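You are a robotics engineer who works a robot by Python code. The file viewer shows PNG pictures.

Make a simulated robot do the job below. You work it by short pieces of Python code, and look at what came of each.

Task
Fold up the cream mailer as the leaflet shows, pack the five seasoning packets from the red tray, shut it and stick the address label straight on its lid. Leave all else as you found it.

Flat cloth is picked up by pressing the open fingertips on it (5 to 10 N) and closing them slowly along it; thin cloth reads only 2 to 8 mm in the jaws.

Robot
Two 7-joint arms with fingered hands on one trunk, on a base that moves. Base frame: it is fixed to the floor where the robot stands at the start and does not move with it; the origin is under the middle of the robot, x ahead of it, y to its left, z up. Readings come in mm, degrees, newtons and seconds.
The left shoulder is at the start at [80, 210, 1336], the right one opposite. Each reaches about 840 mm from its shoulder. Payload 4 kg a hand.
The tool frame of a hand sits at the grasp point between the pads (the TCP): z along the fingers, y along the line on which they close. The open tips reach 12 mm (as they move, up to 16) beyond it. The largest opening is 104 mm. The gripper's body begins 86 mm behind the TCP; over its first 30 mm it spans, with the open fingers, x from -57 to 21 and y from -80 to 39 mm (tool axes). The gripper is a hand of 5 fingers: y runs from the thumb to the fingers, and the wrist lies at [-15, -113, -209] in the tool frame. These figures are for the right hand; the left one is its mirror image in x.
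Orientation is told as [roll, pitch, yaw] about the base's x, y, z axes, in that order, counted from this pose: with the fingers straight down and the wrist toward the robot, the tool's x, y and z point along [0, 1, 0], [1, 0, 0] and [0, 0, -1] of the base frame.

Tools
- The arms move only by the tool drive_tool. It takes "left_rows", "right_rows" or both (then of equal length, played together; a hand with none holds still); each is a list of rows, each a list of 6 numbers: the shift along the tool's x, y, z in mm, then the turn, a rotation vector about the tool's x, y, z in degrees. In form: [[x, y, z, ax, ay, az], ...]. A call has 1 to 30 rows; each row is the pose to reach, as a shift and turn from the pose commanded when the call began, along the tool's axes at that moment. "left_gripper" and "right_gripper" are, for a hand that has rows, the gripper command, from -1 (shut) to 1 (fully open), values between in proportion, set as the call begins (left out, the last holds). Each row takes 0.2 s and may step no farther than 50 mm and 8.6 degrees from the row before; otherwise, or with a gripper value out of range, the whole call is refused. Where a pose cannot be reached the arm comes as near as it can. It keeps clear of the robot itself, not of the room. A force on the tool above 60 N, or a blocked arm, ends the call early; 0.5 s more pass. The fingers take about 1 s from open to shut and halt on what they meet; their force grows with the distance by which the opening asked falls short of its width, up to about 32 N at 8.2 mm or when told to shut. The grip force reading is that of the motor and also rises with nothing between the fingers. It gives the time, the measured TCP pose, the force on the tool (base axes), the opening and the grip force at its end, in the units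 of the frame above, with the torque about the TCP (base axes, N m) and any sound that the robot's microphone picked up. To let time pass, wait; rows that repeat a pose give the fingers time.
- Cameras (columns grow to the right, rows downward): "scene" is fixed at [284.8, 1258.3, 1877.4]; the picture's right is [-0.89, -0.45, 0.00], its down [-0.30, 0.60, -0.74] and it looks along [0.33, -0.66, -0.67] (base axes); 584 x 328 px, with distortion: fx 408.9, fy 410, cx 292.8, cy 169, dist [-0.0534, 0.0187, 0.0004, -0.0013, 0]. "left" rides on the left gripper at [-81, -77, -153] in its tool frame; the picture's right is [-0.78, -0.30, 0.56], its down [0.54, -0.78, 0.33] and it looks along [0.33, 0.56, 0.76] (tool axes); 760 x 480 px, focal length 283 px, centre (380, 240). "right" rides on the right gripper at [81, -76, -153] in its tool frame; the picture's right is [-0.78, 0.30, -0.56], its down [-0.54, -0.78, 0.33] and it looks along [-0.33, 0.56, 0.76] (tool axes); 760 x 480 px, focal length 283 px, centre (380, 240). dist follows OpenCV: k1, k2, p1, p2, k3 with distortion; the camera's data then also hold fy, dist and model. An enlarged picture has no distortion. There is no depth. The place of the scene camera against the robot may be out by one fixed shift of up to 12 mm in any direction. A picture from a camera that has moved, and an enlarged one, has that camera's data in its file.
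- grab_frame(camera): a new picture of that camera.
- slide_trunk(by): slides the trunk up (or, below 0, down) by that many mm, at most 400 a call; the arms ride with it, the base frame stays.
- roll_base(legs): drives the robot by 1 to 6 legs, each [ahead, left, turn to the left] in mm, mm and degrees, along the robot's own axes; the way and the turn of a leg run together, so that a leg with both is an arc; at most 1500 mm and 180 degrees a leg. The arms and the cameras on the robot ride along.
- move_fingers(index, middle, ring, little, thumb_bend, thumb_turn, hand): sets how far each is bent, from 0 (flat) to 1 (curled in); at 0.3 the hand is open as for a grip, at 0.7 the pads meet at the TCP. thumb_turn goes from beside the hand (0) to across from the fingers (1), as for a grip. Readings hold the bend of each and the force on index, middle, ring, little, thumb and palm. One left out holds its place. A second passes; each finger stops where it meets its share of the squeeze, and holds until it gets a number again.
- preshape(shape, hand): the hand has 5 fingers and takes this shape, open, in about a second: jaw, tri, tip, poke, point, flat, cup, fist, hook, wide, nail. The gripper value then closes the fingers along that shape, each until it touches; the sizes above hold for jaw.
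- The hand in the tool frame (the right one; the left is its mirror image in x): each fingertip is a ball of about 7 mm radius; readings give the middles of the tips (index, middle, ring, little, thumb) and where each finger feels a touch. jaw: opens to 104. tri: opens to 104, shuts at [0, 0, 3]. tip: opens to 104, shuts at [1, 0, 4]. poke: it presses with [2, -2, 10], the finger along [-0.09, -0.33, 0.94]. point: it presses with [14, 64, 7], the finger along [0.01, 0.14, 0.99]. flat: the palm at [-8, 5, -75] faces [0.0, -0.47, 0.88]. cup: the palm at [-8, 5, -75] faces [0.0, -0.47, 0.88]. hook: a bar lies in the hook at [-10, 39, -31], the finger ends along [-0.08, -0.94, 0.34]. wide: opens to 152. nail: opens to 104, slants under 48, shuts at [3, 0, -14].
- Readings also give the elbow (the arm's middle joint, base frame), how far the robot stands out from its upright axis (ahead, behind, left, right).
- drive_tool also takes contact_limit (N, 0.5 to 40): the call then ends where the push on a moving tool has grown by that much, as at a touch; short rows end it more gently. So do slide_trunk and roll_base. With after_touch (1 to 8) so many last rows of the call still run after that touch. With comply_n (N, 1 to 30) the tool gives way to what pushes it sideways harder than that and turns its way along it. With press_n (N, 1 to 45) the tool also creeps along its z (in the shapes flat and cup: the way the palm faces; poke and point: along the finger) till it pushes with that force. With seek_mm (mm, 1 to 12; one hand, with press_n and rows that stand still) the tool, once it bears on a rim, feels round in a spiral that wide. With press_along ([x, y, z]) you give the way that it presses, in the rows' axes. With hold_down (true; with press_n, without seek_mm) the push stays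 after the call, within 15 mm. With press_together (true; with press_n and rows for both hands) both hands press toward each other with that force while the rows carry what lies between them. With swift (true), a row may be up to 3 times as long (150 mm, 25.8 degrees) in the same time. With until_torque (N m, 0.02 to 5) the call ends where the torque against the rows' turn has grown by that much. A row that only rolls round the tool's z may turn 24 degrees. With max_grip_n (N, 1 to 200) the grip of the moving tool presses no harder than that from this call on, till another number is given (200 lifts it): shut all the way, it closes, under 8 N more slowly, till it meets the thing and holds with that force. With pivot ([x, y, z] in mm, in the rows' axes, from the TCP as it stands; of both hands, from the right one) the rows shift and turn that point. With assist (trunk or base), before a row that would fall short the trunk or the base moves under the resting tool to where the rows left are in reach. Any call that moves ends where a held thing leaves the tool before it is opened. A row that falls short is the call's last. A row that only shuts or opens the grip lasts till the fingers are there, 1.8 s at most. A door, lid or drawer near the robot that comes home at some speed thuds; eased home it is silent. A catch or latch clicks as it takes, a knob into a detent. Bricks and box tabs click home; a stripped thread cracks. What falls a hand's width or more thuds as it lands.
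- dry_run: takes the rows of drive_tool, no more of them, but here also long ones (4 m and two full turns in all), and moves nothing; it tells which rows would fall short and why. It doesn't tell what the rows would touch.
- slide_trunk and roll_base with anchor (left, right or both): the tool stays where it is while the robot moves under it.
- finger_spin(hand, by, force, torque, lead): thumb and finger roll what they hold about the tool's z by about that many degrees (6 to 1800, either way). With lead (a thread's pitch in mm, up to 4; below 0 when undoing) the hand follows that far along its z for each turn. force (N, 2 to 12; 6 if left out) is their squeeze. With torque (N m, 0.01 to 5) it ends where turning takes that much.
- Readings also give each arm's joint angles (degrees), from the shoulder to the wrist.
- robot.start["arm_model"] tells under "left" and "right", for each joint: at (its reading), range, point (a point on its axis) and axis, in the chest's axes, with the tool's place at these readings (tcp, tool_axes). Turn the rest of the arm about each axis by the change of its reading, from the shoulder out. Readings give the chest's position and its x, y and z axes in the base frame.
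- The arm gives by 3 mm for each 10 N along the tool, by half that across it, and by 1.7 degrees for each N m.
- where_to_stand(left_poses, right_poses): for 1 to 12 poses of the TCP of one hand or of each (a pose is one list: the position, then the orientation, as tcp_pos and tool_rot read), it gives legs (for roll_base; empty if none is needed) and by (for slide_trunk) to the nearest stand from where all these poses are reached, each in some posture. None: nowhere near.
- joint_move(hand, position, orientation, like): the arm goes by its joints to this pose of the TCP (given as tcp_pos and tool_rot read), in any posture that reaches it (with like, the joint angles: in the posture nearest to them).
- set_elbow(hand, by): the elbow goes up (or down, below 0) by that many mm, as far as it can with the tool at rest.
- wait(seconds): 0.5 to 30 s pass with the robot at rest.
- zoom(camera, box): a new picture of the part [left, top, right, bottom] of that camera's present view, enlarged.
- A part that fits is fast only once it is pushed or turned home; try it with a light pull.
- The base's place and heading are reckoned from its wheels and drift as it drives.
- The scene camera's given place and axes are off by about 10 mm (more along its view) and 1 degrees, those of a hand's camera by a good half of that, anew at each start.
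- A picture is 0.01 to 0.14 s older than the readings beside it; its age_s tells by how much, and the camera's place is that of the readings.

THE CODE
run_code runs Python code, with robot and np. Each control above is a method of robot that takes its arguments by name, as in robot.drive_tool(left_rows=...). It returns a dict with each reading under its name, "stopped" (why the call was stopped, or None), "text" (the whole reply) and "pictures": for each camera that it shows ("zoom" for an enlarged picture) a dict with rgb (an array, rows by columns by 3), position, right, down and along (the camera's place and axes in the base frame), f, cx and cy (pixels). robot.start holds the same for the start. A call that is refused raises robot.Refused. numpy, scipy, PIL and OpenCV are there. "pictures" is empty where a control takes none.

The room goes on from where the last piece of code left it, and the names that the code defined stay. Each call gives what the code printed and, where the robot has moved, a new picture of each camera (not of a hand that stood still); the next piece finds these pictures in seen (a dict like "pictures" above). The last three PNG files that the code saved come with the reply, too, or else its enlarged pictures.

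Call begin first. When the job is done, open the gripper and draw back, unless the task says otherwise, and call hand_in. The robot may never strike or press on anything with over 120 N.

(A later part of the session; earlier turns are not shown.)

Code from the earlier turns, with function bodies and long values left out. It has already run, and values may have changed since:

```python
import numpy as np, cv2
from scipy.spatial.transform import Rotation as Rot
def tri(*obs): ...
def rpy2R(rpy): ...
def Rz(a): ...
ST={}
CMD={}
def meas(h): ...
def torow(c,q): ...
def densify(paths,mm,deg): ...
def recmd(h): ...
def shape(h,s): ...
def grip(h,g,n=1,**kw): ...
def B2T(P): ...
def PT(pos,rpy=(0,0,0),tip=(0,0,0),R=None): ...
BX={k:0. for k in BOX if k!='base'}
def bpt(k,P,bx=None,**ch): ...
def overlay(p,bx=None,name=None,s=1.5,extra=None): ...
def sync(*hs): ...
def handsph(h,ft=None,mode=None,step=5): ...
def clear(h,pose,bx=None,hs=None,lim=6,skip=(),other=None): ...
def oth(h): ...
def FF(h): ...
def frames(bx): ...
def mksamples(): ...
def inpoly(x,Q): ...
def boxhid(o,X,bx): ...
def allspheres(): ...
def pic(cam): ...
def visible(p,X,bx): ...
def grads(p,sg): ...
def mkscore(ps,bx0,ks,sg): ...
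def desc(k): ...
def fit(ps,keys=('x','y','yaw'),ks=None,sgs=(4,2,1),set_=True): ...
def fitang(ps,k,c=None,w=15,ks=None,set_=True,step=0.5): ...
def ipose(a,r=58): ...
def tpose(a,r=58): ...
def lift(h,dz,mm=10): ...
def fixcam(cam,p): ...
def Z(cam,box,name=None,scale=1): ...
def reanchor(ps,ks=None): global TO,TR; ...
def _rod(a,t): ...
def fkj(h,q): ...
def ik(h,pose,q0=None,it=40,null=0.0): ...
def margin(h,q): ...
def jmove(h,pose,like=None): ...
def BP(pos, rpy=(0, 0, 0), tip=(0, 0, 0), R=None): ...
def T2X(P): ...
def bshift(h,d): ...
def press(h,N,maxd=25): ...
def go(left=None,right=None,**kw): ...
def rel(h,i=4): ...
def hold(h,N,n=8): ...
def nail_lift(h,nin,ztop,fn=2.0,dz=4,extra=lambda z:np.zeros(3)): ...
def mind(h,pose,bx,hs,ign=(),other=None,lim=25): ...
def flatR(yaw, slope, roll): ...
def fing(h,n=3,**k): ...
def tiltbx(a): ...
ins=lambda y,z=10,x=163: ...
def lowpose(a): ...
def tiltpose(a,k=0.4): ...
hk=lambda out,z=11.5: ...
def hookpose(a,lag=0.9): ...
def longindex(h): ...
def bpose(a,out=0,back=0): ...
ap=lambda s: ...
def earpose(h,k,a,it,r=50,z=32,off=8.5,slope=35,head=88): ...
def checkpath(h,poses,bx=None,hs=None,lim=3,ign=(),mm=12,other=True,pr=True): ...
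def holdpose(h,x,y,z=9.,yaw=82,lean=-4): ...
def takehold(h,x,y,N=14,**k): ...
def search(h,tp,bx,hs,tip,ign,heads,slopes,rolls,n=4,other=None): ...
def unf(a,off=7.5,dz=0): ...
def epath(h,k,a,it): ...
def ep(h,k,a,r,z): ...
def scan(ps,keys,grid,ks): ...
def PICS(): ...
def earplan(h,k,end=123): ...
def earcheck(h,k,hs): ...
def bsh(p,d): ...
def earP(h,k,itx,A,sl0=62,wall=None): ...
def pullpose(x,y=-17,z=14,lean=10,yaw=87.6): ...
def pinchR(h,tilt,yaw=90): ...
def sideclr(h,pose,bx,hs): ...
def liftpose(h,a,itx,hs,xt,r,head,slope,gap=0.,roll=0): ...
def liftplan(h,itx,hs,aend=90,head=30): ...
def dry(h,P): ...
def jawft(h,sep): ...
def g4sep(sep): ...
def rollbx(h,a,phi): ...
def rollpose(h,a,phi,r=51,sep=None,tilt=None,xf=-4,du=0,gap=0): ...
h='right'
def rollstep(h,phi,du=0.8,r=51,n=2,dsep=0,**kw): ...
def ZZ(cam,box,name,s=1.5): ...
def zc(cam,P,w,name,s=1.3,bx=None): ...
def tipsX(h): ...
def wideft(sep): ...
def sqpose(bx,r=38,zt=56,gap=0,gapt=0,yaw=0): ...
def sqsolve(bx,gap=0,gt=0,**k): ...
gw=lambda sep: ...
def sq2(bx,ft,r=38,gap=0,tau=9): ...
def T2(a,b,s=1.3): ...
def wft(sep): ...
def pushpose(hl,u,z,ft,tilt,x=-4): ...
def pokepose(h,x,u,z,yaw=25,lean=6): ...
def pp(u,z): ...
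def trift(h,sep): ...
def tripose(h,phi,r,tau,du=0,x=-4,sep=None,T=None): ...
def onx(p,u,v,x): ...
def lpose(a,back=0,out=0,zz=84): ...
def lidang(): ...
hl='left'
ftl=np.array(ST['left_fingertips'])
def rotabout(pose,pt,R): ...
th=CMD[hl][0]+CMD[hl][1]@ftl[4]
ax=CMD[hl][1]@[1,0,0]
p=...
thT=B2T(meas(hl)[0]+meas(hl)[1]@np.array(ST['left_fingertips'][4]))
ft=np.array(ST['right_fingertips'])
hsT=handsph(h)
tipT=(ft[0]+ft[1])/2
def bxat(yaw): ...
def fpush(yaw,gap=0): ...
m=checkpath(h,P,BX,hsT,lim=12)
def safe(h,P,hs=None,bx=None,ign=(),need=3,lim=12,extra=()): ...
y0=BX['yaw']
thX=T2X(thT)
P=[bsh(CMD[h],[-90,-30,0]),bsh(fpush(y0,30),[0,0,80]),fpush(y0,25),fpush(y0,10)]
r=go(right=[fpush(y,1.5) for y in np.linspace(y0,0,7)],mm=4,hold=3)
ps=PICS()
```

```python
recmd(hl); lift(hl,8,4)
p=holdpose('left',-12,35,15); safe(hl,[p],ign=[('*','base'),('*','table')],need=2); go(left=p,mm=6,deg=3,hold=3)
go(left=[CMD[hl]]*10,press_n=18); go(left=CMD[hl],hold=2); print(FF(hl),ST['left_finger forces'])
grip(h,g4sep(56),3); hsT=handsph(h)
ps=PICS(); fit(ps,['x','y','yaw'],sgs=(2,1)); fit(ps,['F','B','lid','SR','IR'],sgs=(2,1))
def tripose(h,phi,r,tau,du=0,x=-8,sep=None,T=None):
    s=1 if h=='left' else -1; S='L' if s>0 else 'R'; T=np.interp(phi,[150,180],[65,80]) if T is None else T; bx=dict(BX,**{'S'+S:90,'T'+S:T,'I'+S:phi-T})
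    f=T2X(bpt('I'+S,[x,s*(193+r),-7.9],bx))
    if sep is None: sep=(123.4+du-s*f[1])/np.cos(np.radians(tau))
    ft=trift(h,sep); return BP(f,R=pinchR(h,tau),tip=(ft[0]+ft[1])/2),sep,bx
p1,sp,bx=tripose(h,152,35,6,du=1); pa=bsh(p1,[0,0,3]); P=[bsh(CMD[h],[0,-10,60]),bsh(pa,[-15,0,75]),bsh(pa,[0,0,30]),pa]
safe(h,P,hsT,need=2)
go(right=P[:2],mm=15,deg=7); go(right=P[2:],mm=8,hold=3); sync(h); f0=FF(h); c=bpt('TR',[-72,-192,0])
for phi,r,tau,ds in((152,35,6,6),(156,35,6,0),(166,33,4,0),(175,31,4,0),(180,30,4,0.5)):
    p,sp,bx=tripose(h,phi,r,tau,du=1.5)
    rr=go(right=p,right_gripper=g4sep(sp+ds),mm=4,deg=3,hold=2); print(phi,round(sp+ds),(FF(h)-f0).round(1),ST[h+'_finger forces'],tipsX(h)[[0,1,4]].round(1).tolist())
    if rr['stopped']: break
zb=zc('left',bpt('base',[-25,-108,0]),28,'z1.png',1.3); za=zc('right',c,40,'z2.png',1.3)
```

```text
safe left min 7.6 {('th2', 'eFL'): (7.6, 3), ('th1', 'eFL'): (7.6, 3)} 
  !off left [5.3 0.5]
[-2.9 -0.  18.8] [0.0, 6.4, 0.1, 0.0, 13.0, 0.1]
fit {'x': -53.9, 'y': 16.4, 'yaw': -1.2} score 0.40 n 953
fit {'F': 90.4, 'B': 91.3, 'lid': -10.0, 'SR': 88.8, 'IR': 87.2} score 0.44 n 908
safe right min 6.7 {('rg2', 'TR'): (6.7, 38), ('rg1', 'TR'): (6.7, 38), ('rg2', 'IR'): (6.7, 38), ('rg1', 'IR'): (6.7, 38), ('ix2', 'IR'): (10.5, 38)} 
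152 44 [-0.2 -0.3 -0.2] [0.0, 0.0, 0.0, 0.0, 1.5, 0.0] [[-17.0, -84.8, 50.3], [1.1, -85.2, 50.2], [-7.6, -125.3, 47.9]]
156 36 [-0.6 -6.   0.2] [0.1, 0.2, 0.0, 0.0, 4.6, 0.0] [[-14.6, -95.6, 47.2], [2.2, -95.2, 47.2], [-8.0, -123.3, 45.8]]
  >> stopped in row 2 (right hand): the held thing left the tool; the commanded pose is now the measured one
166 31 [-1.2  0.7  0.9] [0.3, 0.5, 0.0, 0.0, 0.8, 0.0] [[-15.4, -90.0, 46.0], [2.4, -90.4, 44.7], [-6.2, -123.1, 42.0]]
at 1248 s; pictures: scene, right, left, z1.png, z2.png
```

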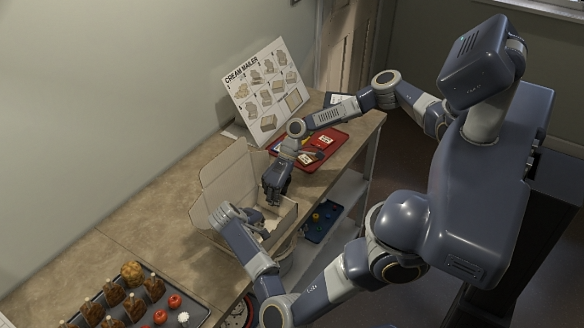

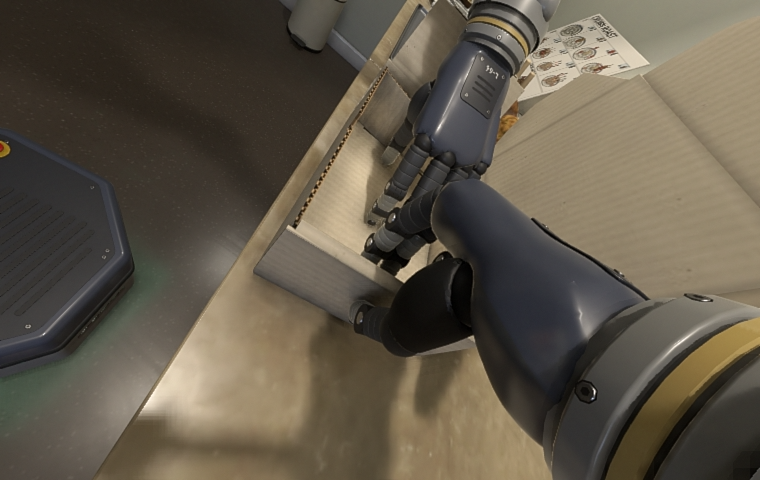

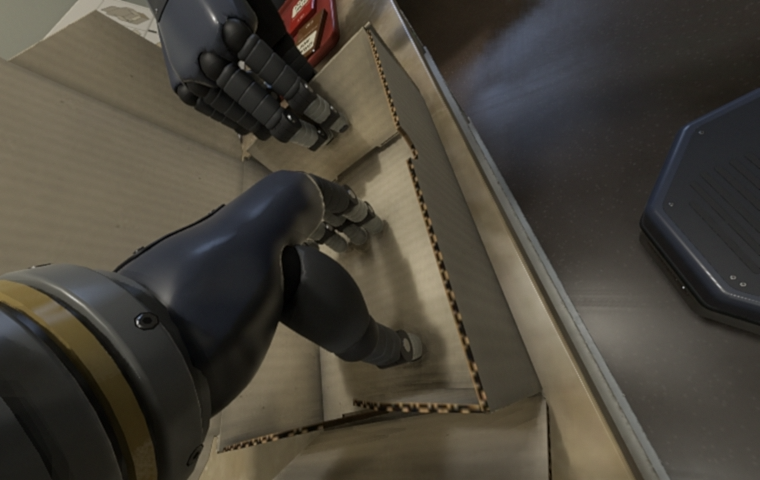

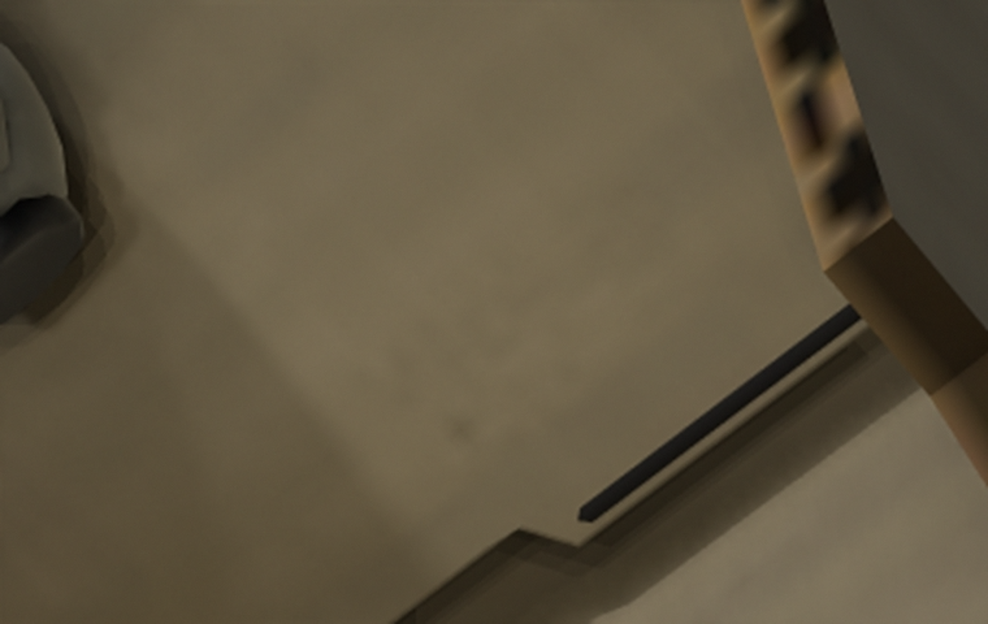

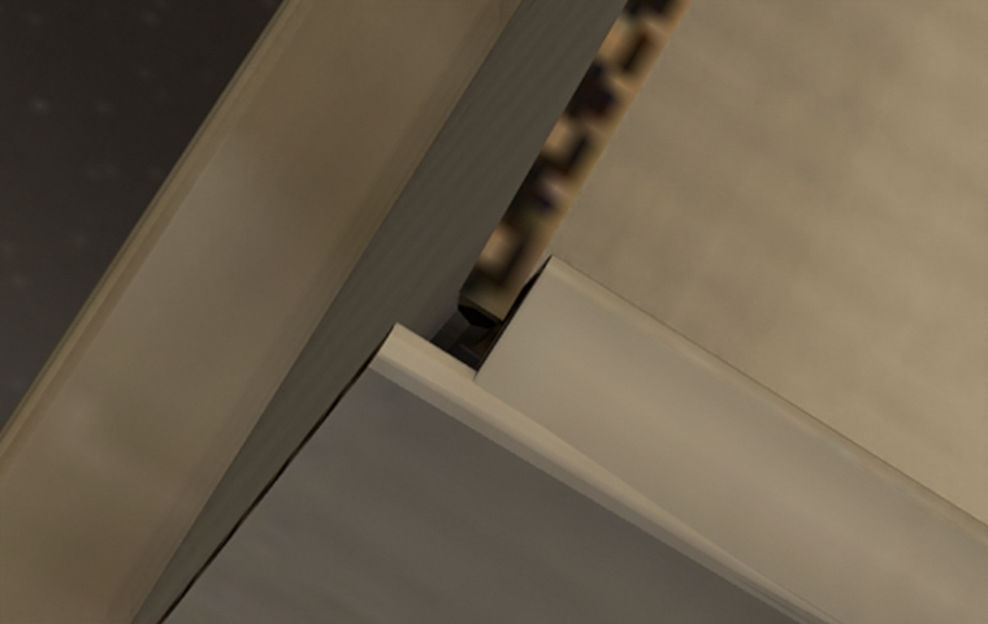

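```python
print(FF(hl),ST['left_finger forces'])
if FF(hl)[2]<12: recmd(hl); go(left=[CMD[hl]]*8,press_n=18); go(left=CMD[hl],hold=1); print(FF(hl))
sync(h)
def tstep(h,phi,r,tau,ds=0,du=1.5):
    p,sp,bx=tripose(h,phi,r,tau,du=du)
    for i in range(2):
        rr=go(**{h:p,h+'_gripper':g4sep(sp+ds)},mm=4,deg=3,hold=2)
        if not rr['stopped']: break
        sync(h)
    print(phi,round(sp+ds),(FF(h)-f0).round(1),ST[h+'_finger forces'],tipsX(h)[[0,1,4]].round(1).tolist()); return rr
tstep(h,172,32,4); tstep(h,180,30,4,-0.5)
zb=zc('left',bpt('base',[-25,-108,0]),28,'z1.png',1.3)
dn=(CMD[h][1].T@[0,0,-1.]).tolist()
for N in(18,30):
    rr=go(right=[CMD[h]]*8,press_n=N,press_along=dn); print(N,(FF(h)-f0).round(1),ST[h+'_finger forces'],tipsX(h)[[0,1,4]].round(1).tolist(),ST.get(h+'_touch'))
    zb=zc('left',bpt('base',[-25,-108,0]),28,'z%d.png'%N,1.3)
    if 'click' in rr['text']: break
```

```text
[ 1.2 -0.7  3.1] [0.0, 0.0, 0.1, 0.0, 3.3, 0.1]
  !off left [5.8 0.6]
[-1.6 -1.1 17.8]
  sync right [4.  0.2]
172 27 [-1.1  0.1  0.2] [0.6, 0.1, 0.0, 0.0, 1.0, 0.1] [[-15.0, -97.4, 42.7], [1.5, -96.7, 43.4], [-6.0, -121.8, 41.9]]
180 22 [0.2 1.6 0.1] [4.8, 3.9, 0.0, 0.0, 6.9, 0.0] [[-15.8, -101.5, 41.5], [2.2, -100.5, 42.6], [-7.6, -120.5, 42.4]]
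18 [-1.7  1.1 13.7] [2.3, 1.0, 16.0, 0.0, 4.2, 0.0] [[-14.2, -100.6, 36.9], [3.4, -100.2, 36.8], [-5.0, -120.8, 35.3]] [[8.4, 4.4, 1.9], [-8.8, 5.3, 2.0], [-27.4, 3.9, -37.0], None, [0.0, -4.6, 2.9]]
30 [-2.3  2.  28.1] [1.4, 0.8, 26.2, 0.0, 7.4, 0.0] [[-14.0, -100.3, 33.4], [3.4, -99.4, 35.0], [-6.0, -120.6, 33.7]] [[8.3, 4.9, 2.8], [-9.3, 3.7, 1.4], [-27.4, 2.9, -37.3], None, [0.9, -5.3, 2.9]]
at 1258 s; pictures: scene, right, z1.png, z18.png, z30.png
```

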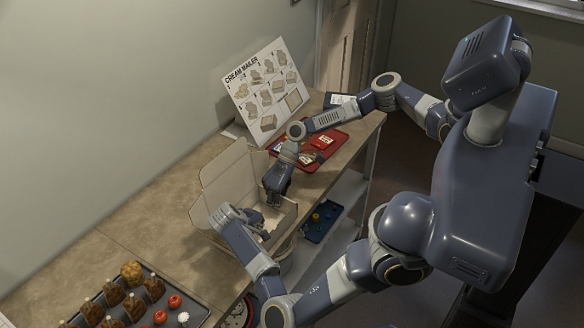

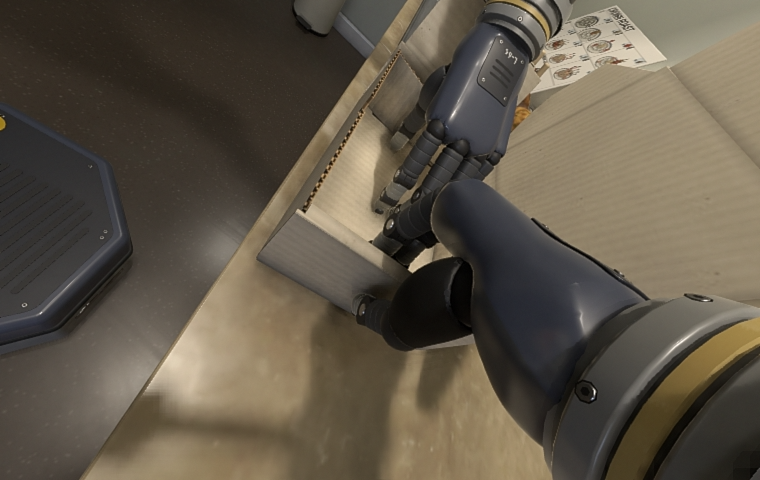

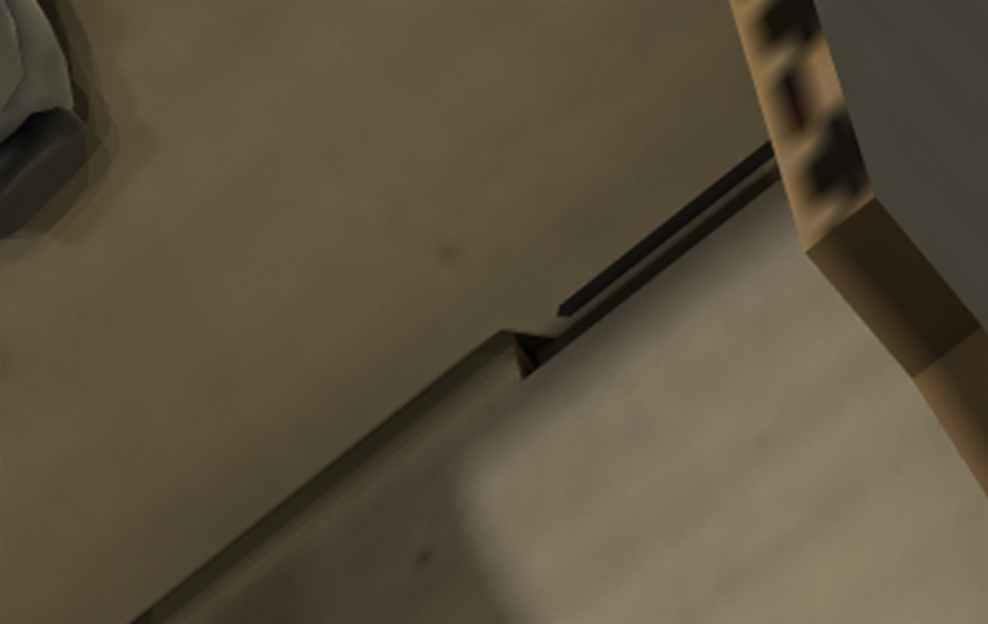

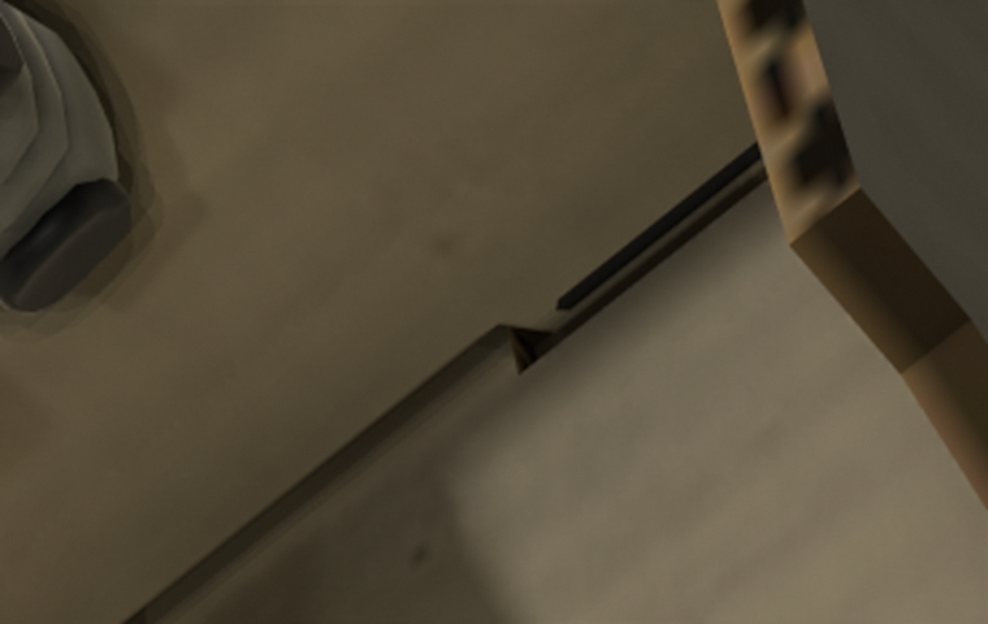

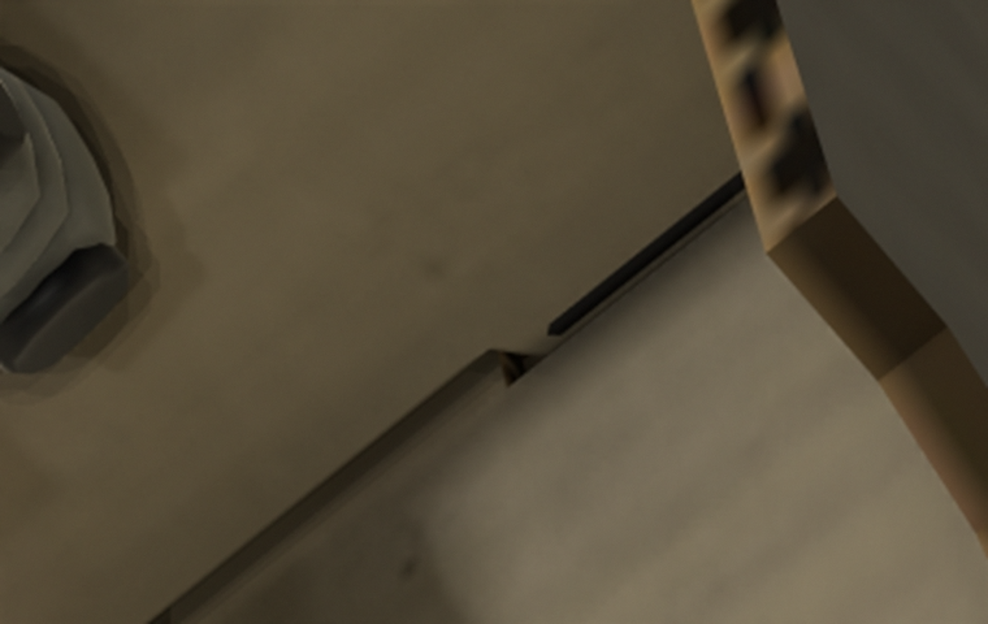

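```python
rr=go(right=bsh(CMD[h],[0,-1,0]),right_gripper=g4sep(19.5),hold=3); print((FF(h)-f0).round(1),ST[h+'_finger forces'])
tabp=bpt('base',[-35,-108,0]); v1=zc('left',tabp,28,'z1.png',1.3)
recmd(hl); lift(hl,10,4); print(FF(h)-f0); lift(hl,95,20); grip(hl,-0.5,3); hsl=handsph(hl); BX.update(SR=90,TR=80,IR=100)
pv=BP([-75,-68,230],R=rpy2R([0,0,-8]),tip=[-81,-77,-153]); P=[bsh(pv,[-10,25,45]),pv]; safe(hl,P,hsl,need=5)
go(left=P,mm=15,deg=7,hold=3); print(FF(h)-f0,ST[h+'_finger forces']); v2=zc('left',tabp,28,'z2.png',1.3)
```

```text
!off right [10.6  1.9]
[-1.5  4.2 28.6] [2.2, 2.0, 29.5, 0.0, 9.5, 0.0]
[-3.4  3.2 30. ]
  !off left [4.4 0.5]
  !off left [4.  0.5]
safe left min 6.8 {('md1', 'lid'): (6.8, 24), ('md0', 'lid'): (6.8, 24), ('rg0', 'lid'): (9.9, 24), ('rg1', 'lid'): (9.9, 24), ('md2', 'lid'): (11.8, 24)} 
  !off left [4.  0.4]
[-2.  -0.1 29. ] [2.8, 2.3, 26.0, 0.1, 9.0, 0.1]
at 1269 s; pictures: scene, left, z1.png, z2.png
```

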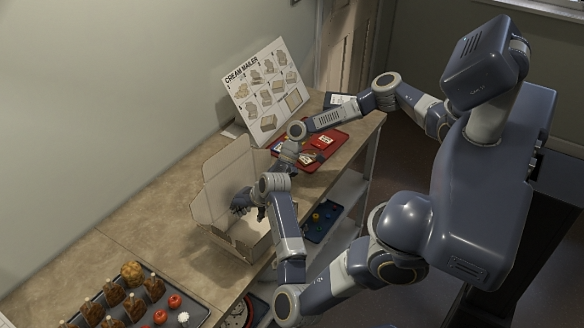

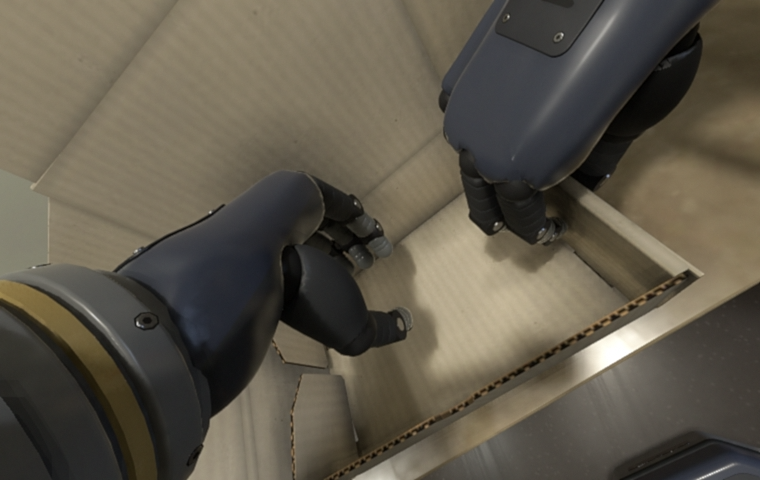

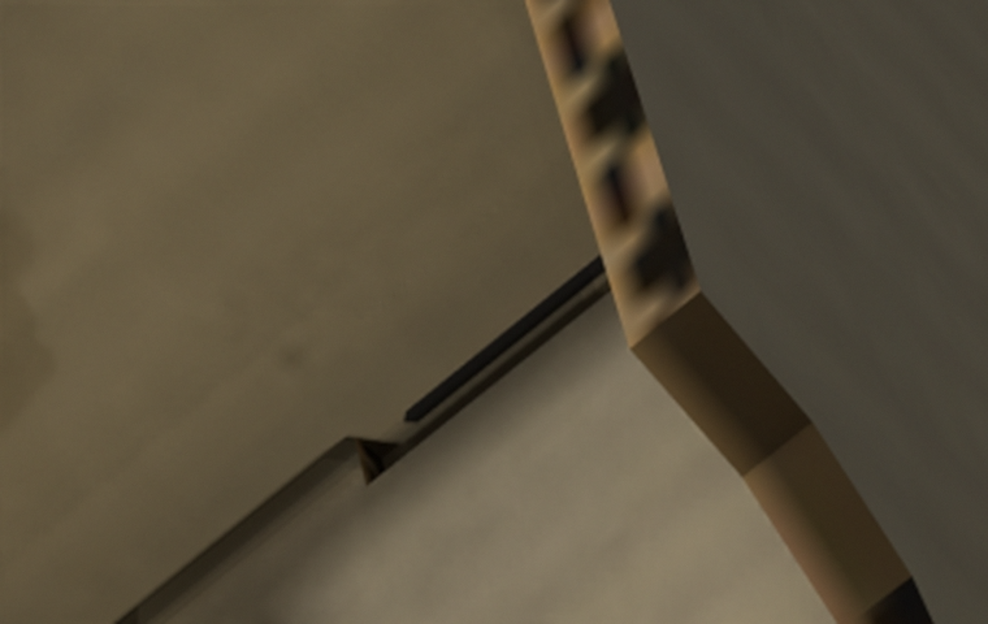

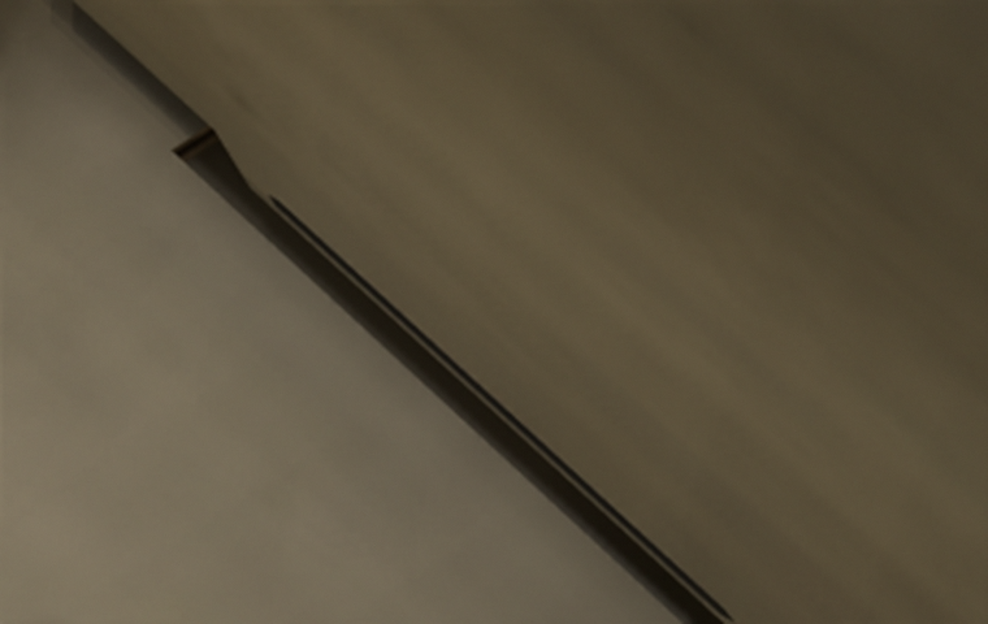

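```python
def T3(a,b,pa,pb,s=1.3): 
    X,e=tri((pa,a[0]/s,a[1]/s),(pb,b[0]/s,b[1]/s)); return T2X(B2T(X)).round(2),e
print('slot',T3((369,485),(172,151),v1,v2)); print('notch',T3((347,436),(214,129),v1,v2)); print('tip',T3((400,443),(252,190),v1,v2)); print('line',T3((407,418),(272,197),v1,v2))
v3=zc('left',c,30,'z1.png',1.3)
pv2=BP([-300,-112,92],R=rpy2R([0,-45,0]),tip=[-81,-77,-153]); P=[bsh(CMD[hl],[-30,20,70]),bsh(pv2,[0,0,110]),pv2]; safe(hl,P,hsl,need=5)
go(left=P,mm=18,deg=7,hold=3); print(FF(h)-f0,ST[h+'_finger forces']); v4=zc('left',c,22,'z2.png',1.3)
```

```text
slot (array([ -22.9, -104.6,    0.5]), [0.9, 0.9])
notch (array([ -23.7, -105.9,    3.1]), [0.9, 0.9])
tip (array([ -25.9, -105.5,    0.7]), [0.7, 0.7])
line (array([ -27. , -105.7,    1.6]), [0.9, 0.9])
safe left min 11.8 {('md1', 'lid'): (11.8, 0), ('md0', 'lid'): (11.8, 0)} 
[-1.  -1.1 27.5] [4.4, 3.7, 26.5, 0.1, 13.4, 0.0]
at 1273 s; pictures: scene, left, z1.png, z2.png
```

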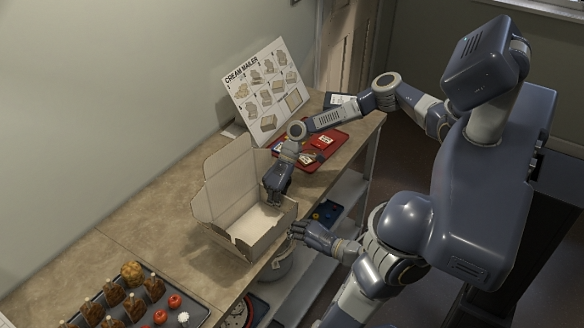

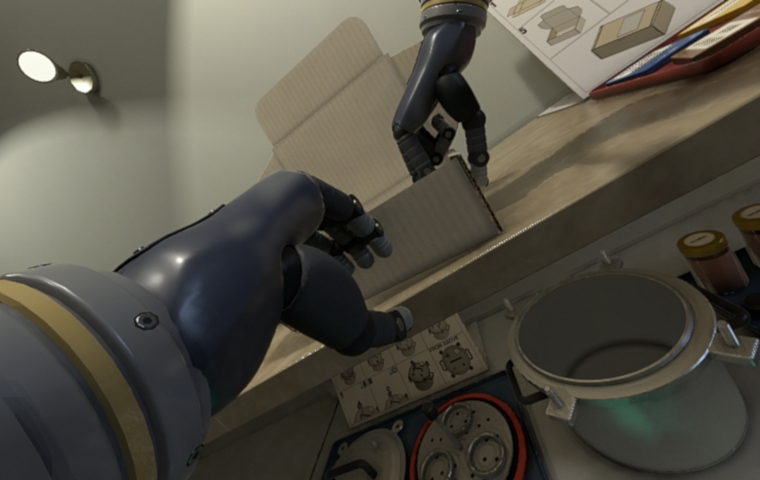

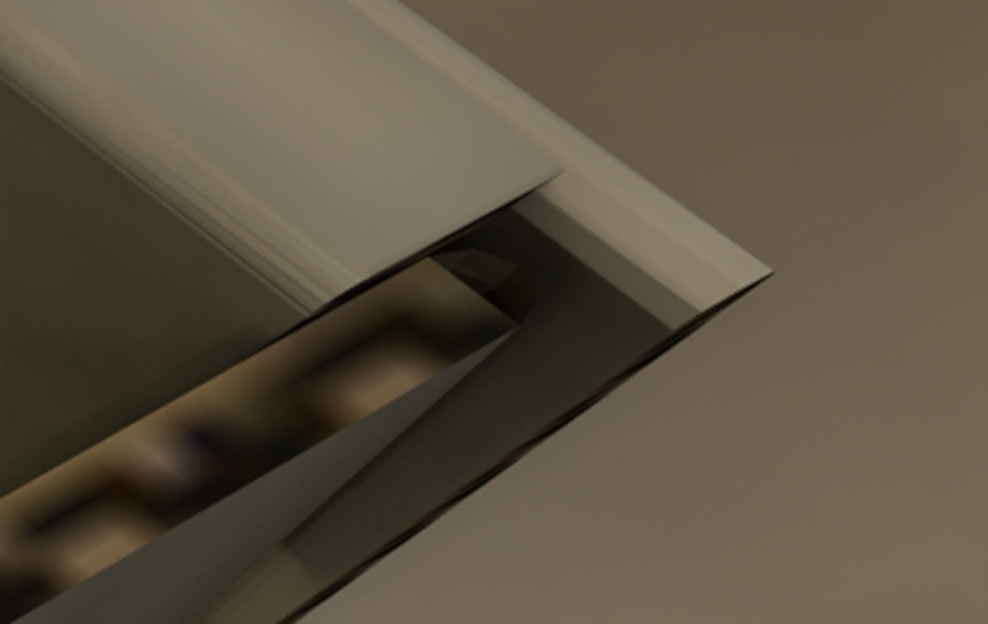

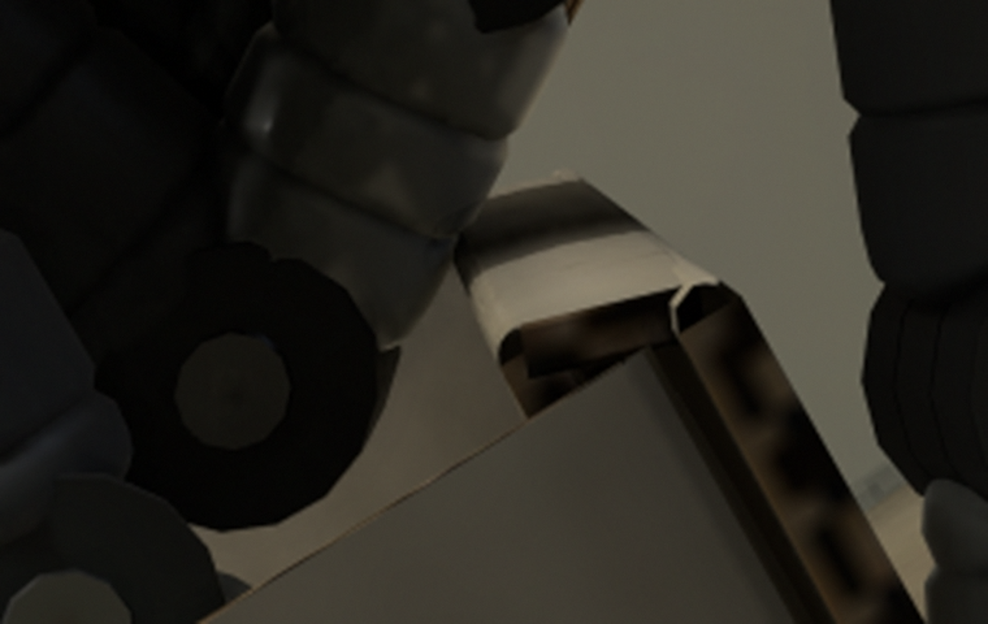

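```python
import inspect
print(BX)
ps=PICS()
from PIL import Image
for i,p in enumerate(ps):
    Image.fromarray(p['rgb']).save(f'c{i}.png')
```

```text
{'F': 90.36166552254093, 'B': 91.25145030874388, 'lid': -10.02693640033954, 'tuck': 0.10126416060812772, 'eFL': 99.63599954223088, 'eBL': 93.23446866483769, 'SL': 67.36377165819869, 'TL': 0.0, 'IL': 0.0, 'DL': -1.9331419565457209, 'eFR': 95.62794188877254, 'eBR': 91.7753347626051, 'SR': 90, 'TR': 80, 'IR': 100, 'DR': 22.107888871179576, 'x': -53.897025039485776, 'y': 16.406240545068936, 'yaw': -1.2282777765721846, 'z': 0, 'tilt': 0}
at 1273 s; pictures: c0.png, c1.png, c2.png
```

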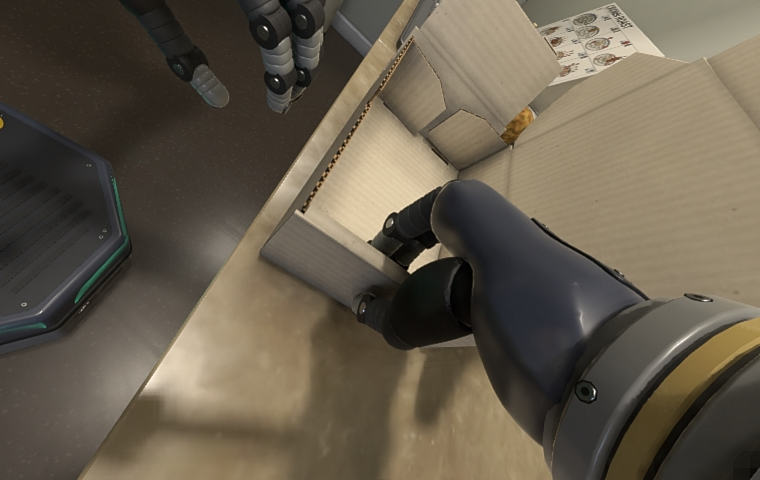

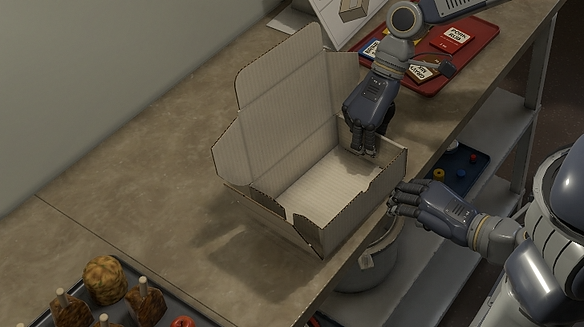

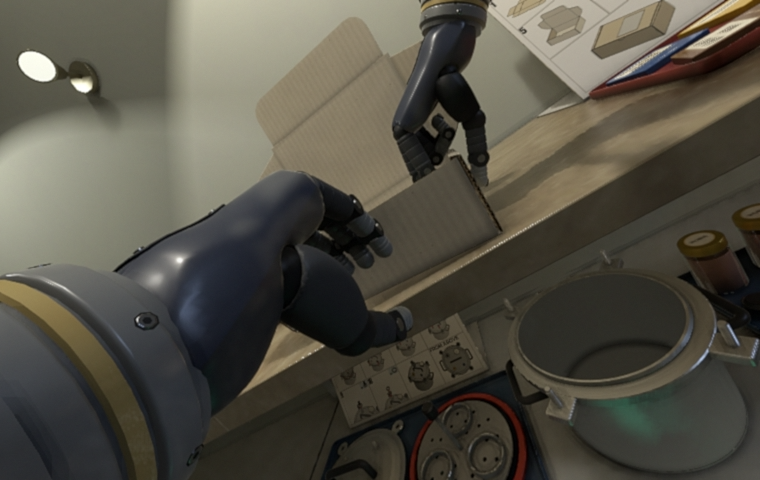

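```python
ZZ('right',[250,180,400,300],'z0.png',1.2)
ZZ('left',[410,125,530,245],'z1.png',1.2)
ZZ('scene',[320,115,420,190],'z2.png',1.5)
print(ST['right_wrist_force'],ST['right_finger forces'],tipsX('right').round(1), ST['right_opening'] if 'right_opening' in ST else None)
print([k for k in ST.keys()])
```

```text
[-0.8, -0.4, 28.0] [4.4, 3.7, 26.5, 0.1, 13.4, 0.0] [[ -12.8 -104.1   33.6]
 [   4.7 -104.8   36.8]
 [  19.7 -122.5  104.9]
 [  31.5 -122.5  107. ]
 [  -4.1 -124.4   32.3]] None
['stopped', 'time_s', 'left_tcp_pos', 'left_tool_rot', 'left_wrist_force', 'left_torque', 'left_width', 'left_gripper_force', 'left_shape', 'left_bend', 'left_finger forces', 'left_fingertips', 'left_joint angles', 'left_elbow', 'right_tcp_pos', 'right_tool_rot', 'right_wrist_force', 'right_torque', 'right_width', 'right_gripper_force', 'right_shape', 'right_bend', 'right_finger forces', 'right_fingertips', 'right_joint angles', 'right_elbow', 'trunk travel left (down, up)', 'robot x, y, heading', 'stands out', 'chest position', 'chest axes', "left joints allow a turn about the tool's z of", "right joints allow a turn about the tool's z of", 'stopped in row 16 (left hand)', 'stopped in row 11 (left hand)', 'stopped in row 9 (left hand)', 'stopped in row 3 (left hand)', 'right hand out of reach, approached as far as the arm can', 'stopped in row 8 (left hand)', 'stopped in row 7 (right hand)', 'stopped in row 2 (left hand)', 'left_still pressing with', 'stopped in row 4 (right hand)', 'stopped in row 4 (left hand)', 'stopped in row 2 (right hand)', 'left_mean force', 'right_mean force', 'right_touch']
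at 1273 s; pictures: z0.png, z1.png, z2.png
```

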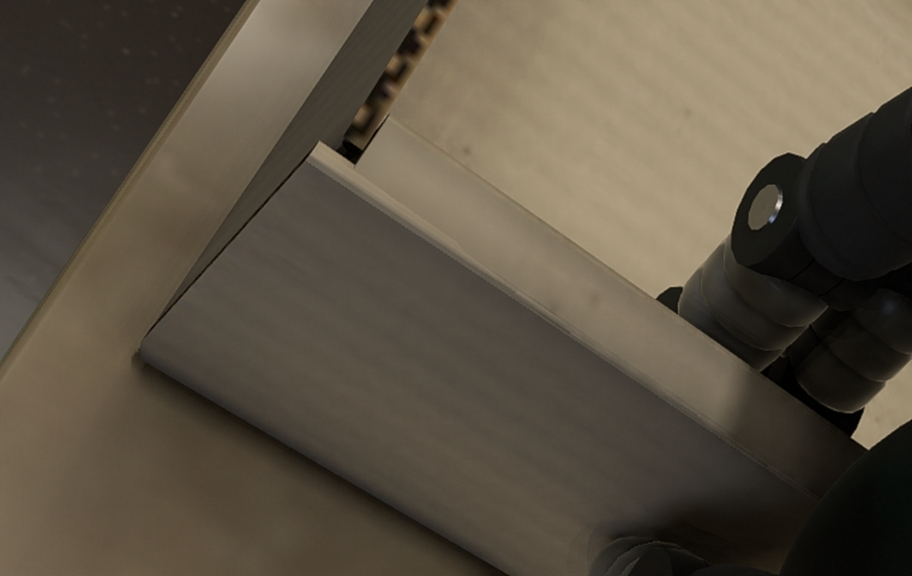

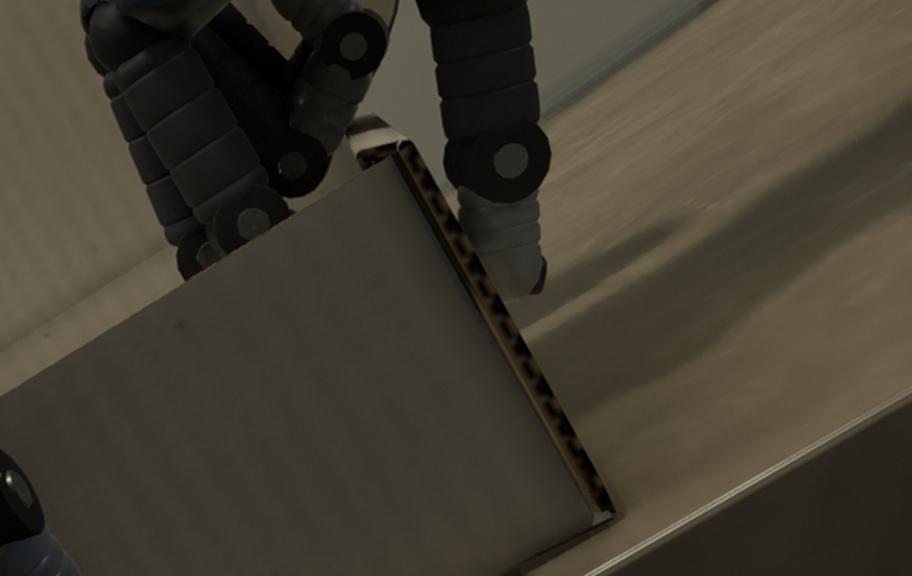

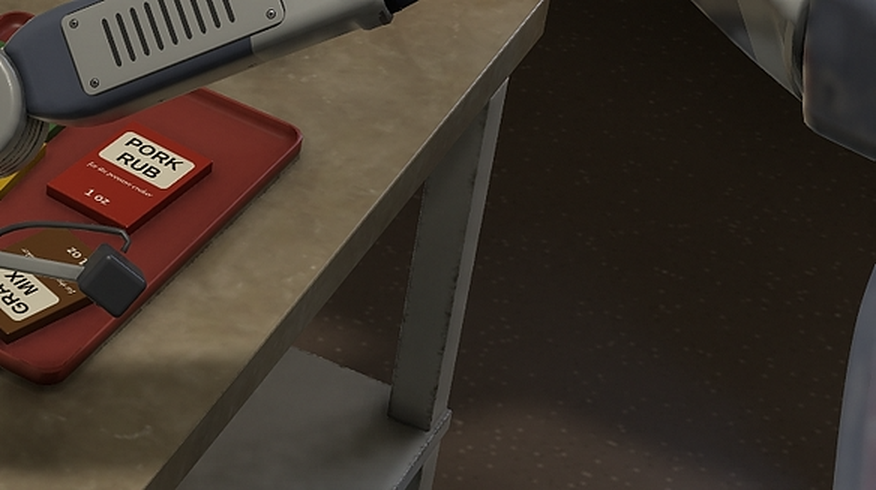

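```python
print(tipsX('left').round(1), ST['left_tool_rot'], ST['left_joint angles'], ST['right_tool_rot'])
```

```text
[[-115.8  -38.8   50.8]
 [-115.1  -20.1   51.9]
 [-118.4   -5.    55.1]
 [-124.1   10.3   65.6]
 [-154.1  -31.6   15.1]] [-0.4, -44.4, -6.2] [53.4, 24.6, -139.5, 94.8, -66.9, -82.4, 103.2] [-1.8, -4.1, 83.8]
at 1273 s; pictures: none, as the robot has not moved
```

```python
h='left'
P=[bsh(CMD[h],[-20,30,0]),bsh(CMD[h],[-20,40,130])]
safe(h,P); go(left=P,mm=20)
shape(h,'jaw'); grip(h,1,2)
tipL,hsL=longindex(h); print(tipL)
ot=oth(h)
def tryp(h,pt,hs,tip,ign,rpys,bx=None):
    out=[]; ot=oth(h)
    for rpy in rpys:
        p=BP(pt,rpy,tip=tip); c=clear(h,p,bx or BX,hs,lim=20,other=ot)
        c={k:v for k,v in c.items() if not any((a in('*',k[0]) and b in('*',k[1])) for a,b in ign)}
        m=min(c.values(),default=20); k=min(c,key=c.get) if c else None
        if m<0: continue
        q,e=ik(h,p,it=25)
        if e<1: out.append((min(m,12)+min(margin(h,q),30)/10,m,rpy,k,round(margin(h,q))))
    out.sort(key=lambda o:-o[0]); return out
rp=[(r,p,y) for r in(-15,0,15) for p in(-35,-25,-15,-5,5) for y in(-40,-20,0)]
for pt,ig in(([-66,15,58],[('ix2','F')]),([66,15,58],[('ix2','B')])):
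    for o in tryp(h,pt,hsL,tipL,ig,rp)[:5]: print(pt,o)
```

```text
safe left min 12 {} 
fing 4 [[-12.0, 98.2, -25.8], [9.1, -4.0, -47.1], [25.3, -6.6, -54.8], [36.7, -8.2, -62.0], [-6.2, -2.9, -41.1]]
[-12.   98.2 -25.8]
[-66, 15, 58] (5.981974273950087, 4.9, (15, -35, 0), ('ix1', 'F'), 11)
[-66, 15, 58] (5.909585141204576, 4.5, (15, -25, 0), ('ix1', 'F'), 14)
[-66, 15, 58] (5.536790215420769, 3.4, (15, -15, 0), ('ix1', 'F'), 21)
[-66, 15, 58] (5.440183908352441, 5.1, (0, -35, 0), ('ix1', 'F'), 3)
[-66, 15, 58] (5.252587705302801, 4.6, (0, -25, 0), ('ix1', 'F'), 7)
[66, 15, 58] (9.6, 6.6, (15, 5, -20), ('ix2', 'lid'), 45)
[66, 15, 58] (9.3, 6.3, (0, 5, -20), ('ix2', 'lid'), 41)
[66, 15, 58] (8.346632273367813, 6.2, (-15, 5, -20), ('ix2', 'lid'), 21)
[66, 15, 58] (6.9, 3.9, (0, 5, 0), ('th1', 'F'), 37)
[66, 15, 58] (6.8, 3.8, (-15, 5, 0), ('th1', 'F'), 53)
at 1286 s; pictures: scene, left
```

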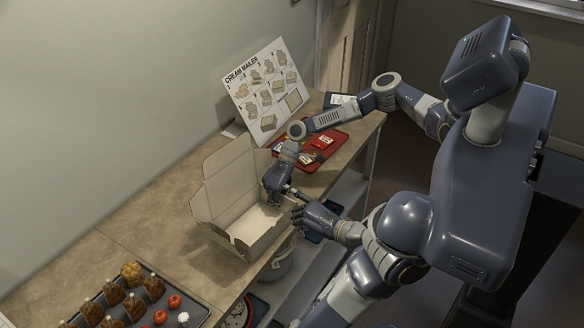

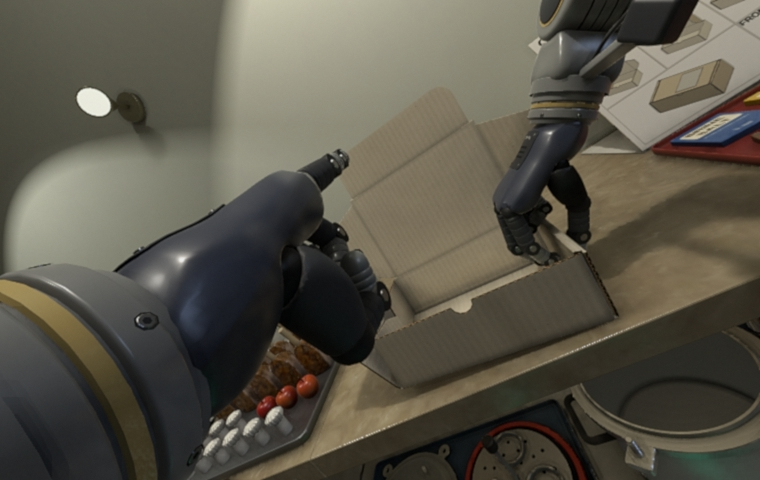

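```python
h='left'; RB=(0,5,-20)
P=[BP([0,40,190],RB,tip=tipL),BP([45,25,100],RB,tip=tipL),BP([54,25,58],RB,tip=tipL)]
safe(h,P,hsL); go(left=P,mm=20,hold=2)
print(FF('left'),FF('right'))
zc('left',BX2T([72,-108,60]) if 'BX2T' in globals() else bpt('base',[72,-108,60]),70,'z0.png',1.2)
```

```text
safe left min 0.4 {('th1', 'F'): (0.4, 29), ('th2', 'F'): (4.6, 28), ('rg2', 'eFL'): (9.2, 29), ('rg1', 'eFL'): (9.2, 29), ('ix2', 'B'): (11.0, 29)} 
Traceback (most recent call last):
  File "code161", line 3, in <module>
    safe(h,P,hsL); go(left=P,mm=20,hold=2)
    ~~~~^^^^^^^^^
  File "code152", line 11, in safe
    if m<need or not ok: raise RuntimeError('path not safe')
                         ^^^^^^^^^^^^^^^^^^^^^^^^^^^^^^^^^^^
RuntimeError: path not safe
at 1286 s; pictures: scene
```

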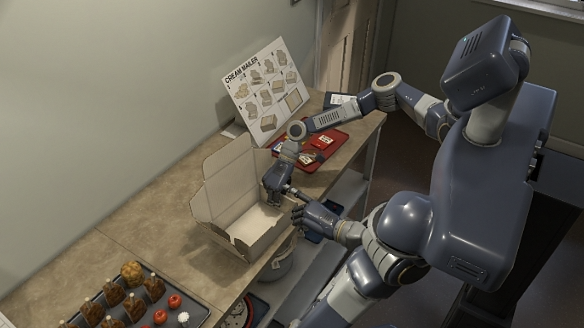

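```python
h='left'
for RB in [(0,15,-20),(10,15,-20),(10,20,-25),(0,25,-20)]:
    P=[BP([0,30,190],RB,tip=tipL),BP([45,15,100],RB,tip=tipL),BP([54,15,61],RB,tip=tipL)]
    try: safe(h,P,hsL,extra=[BP([69,15,61],RB,tip=tipL)]); print(RB, margin(h,ik(h,P[-1])[0]))
    except Exception as e: print(RB,e)
```

```text
safe left min 10.9 {('ix2', 'B'): (10.9, 31)} 
(0, 15, -20) 47.55438456177443
safe left min 10.9 {('ix2', 'B'): (10.9, 31)} 
(10, 15, -20) 37.56169887791998
safe left min 10.9 {('ix2', 'B'): (10.9, 33)} 
(10, 20, -25) 37.590813806253564
safe left min 10.9 {('ix2', 'B'): (10.9, 34)} 
(0, 25, -20) 33.33781006695706
at 1286 s; pictures: scene
```

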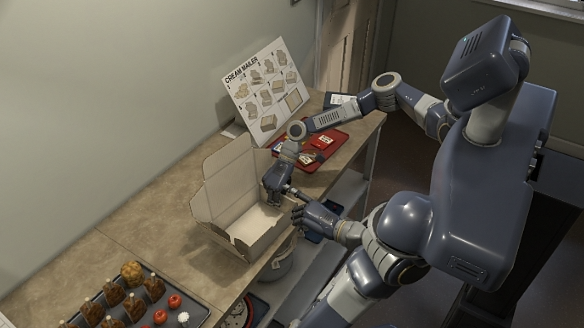

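```python
h='left'; RB=(0,15,-20)
P=[BP([0,30,190],RB,tip=tipL),BP([45,15,100],RB,tip=tipL),BP([54,15,61],RB,tip=tipL)]
safe(h,P,hsL); go(left=P,mm=20,hold=2)
print(FF('left'),FF('right'))
zc('left',bpt('base',[65,-108,50]),70,'z0.png',1.2)
zc('left',bpt('base',[-65,-108,50]),70,'z1.png',1.2)
print(T2X(B2T(pic('left')['position'])))
```

```text
safe left min 10.9 {('ix2', 'B'): (10.9, 31)} 
[ 0.2  0.1 -0.1] [-0.8 -1.8 28. ]
[-101.8    1.7  230.8]
at 1290 s; pictures: scene, left, z0.png, z1.png
```

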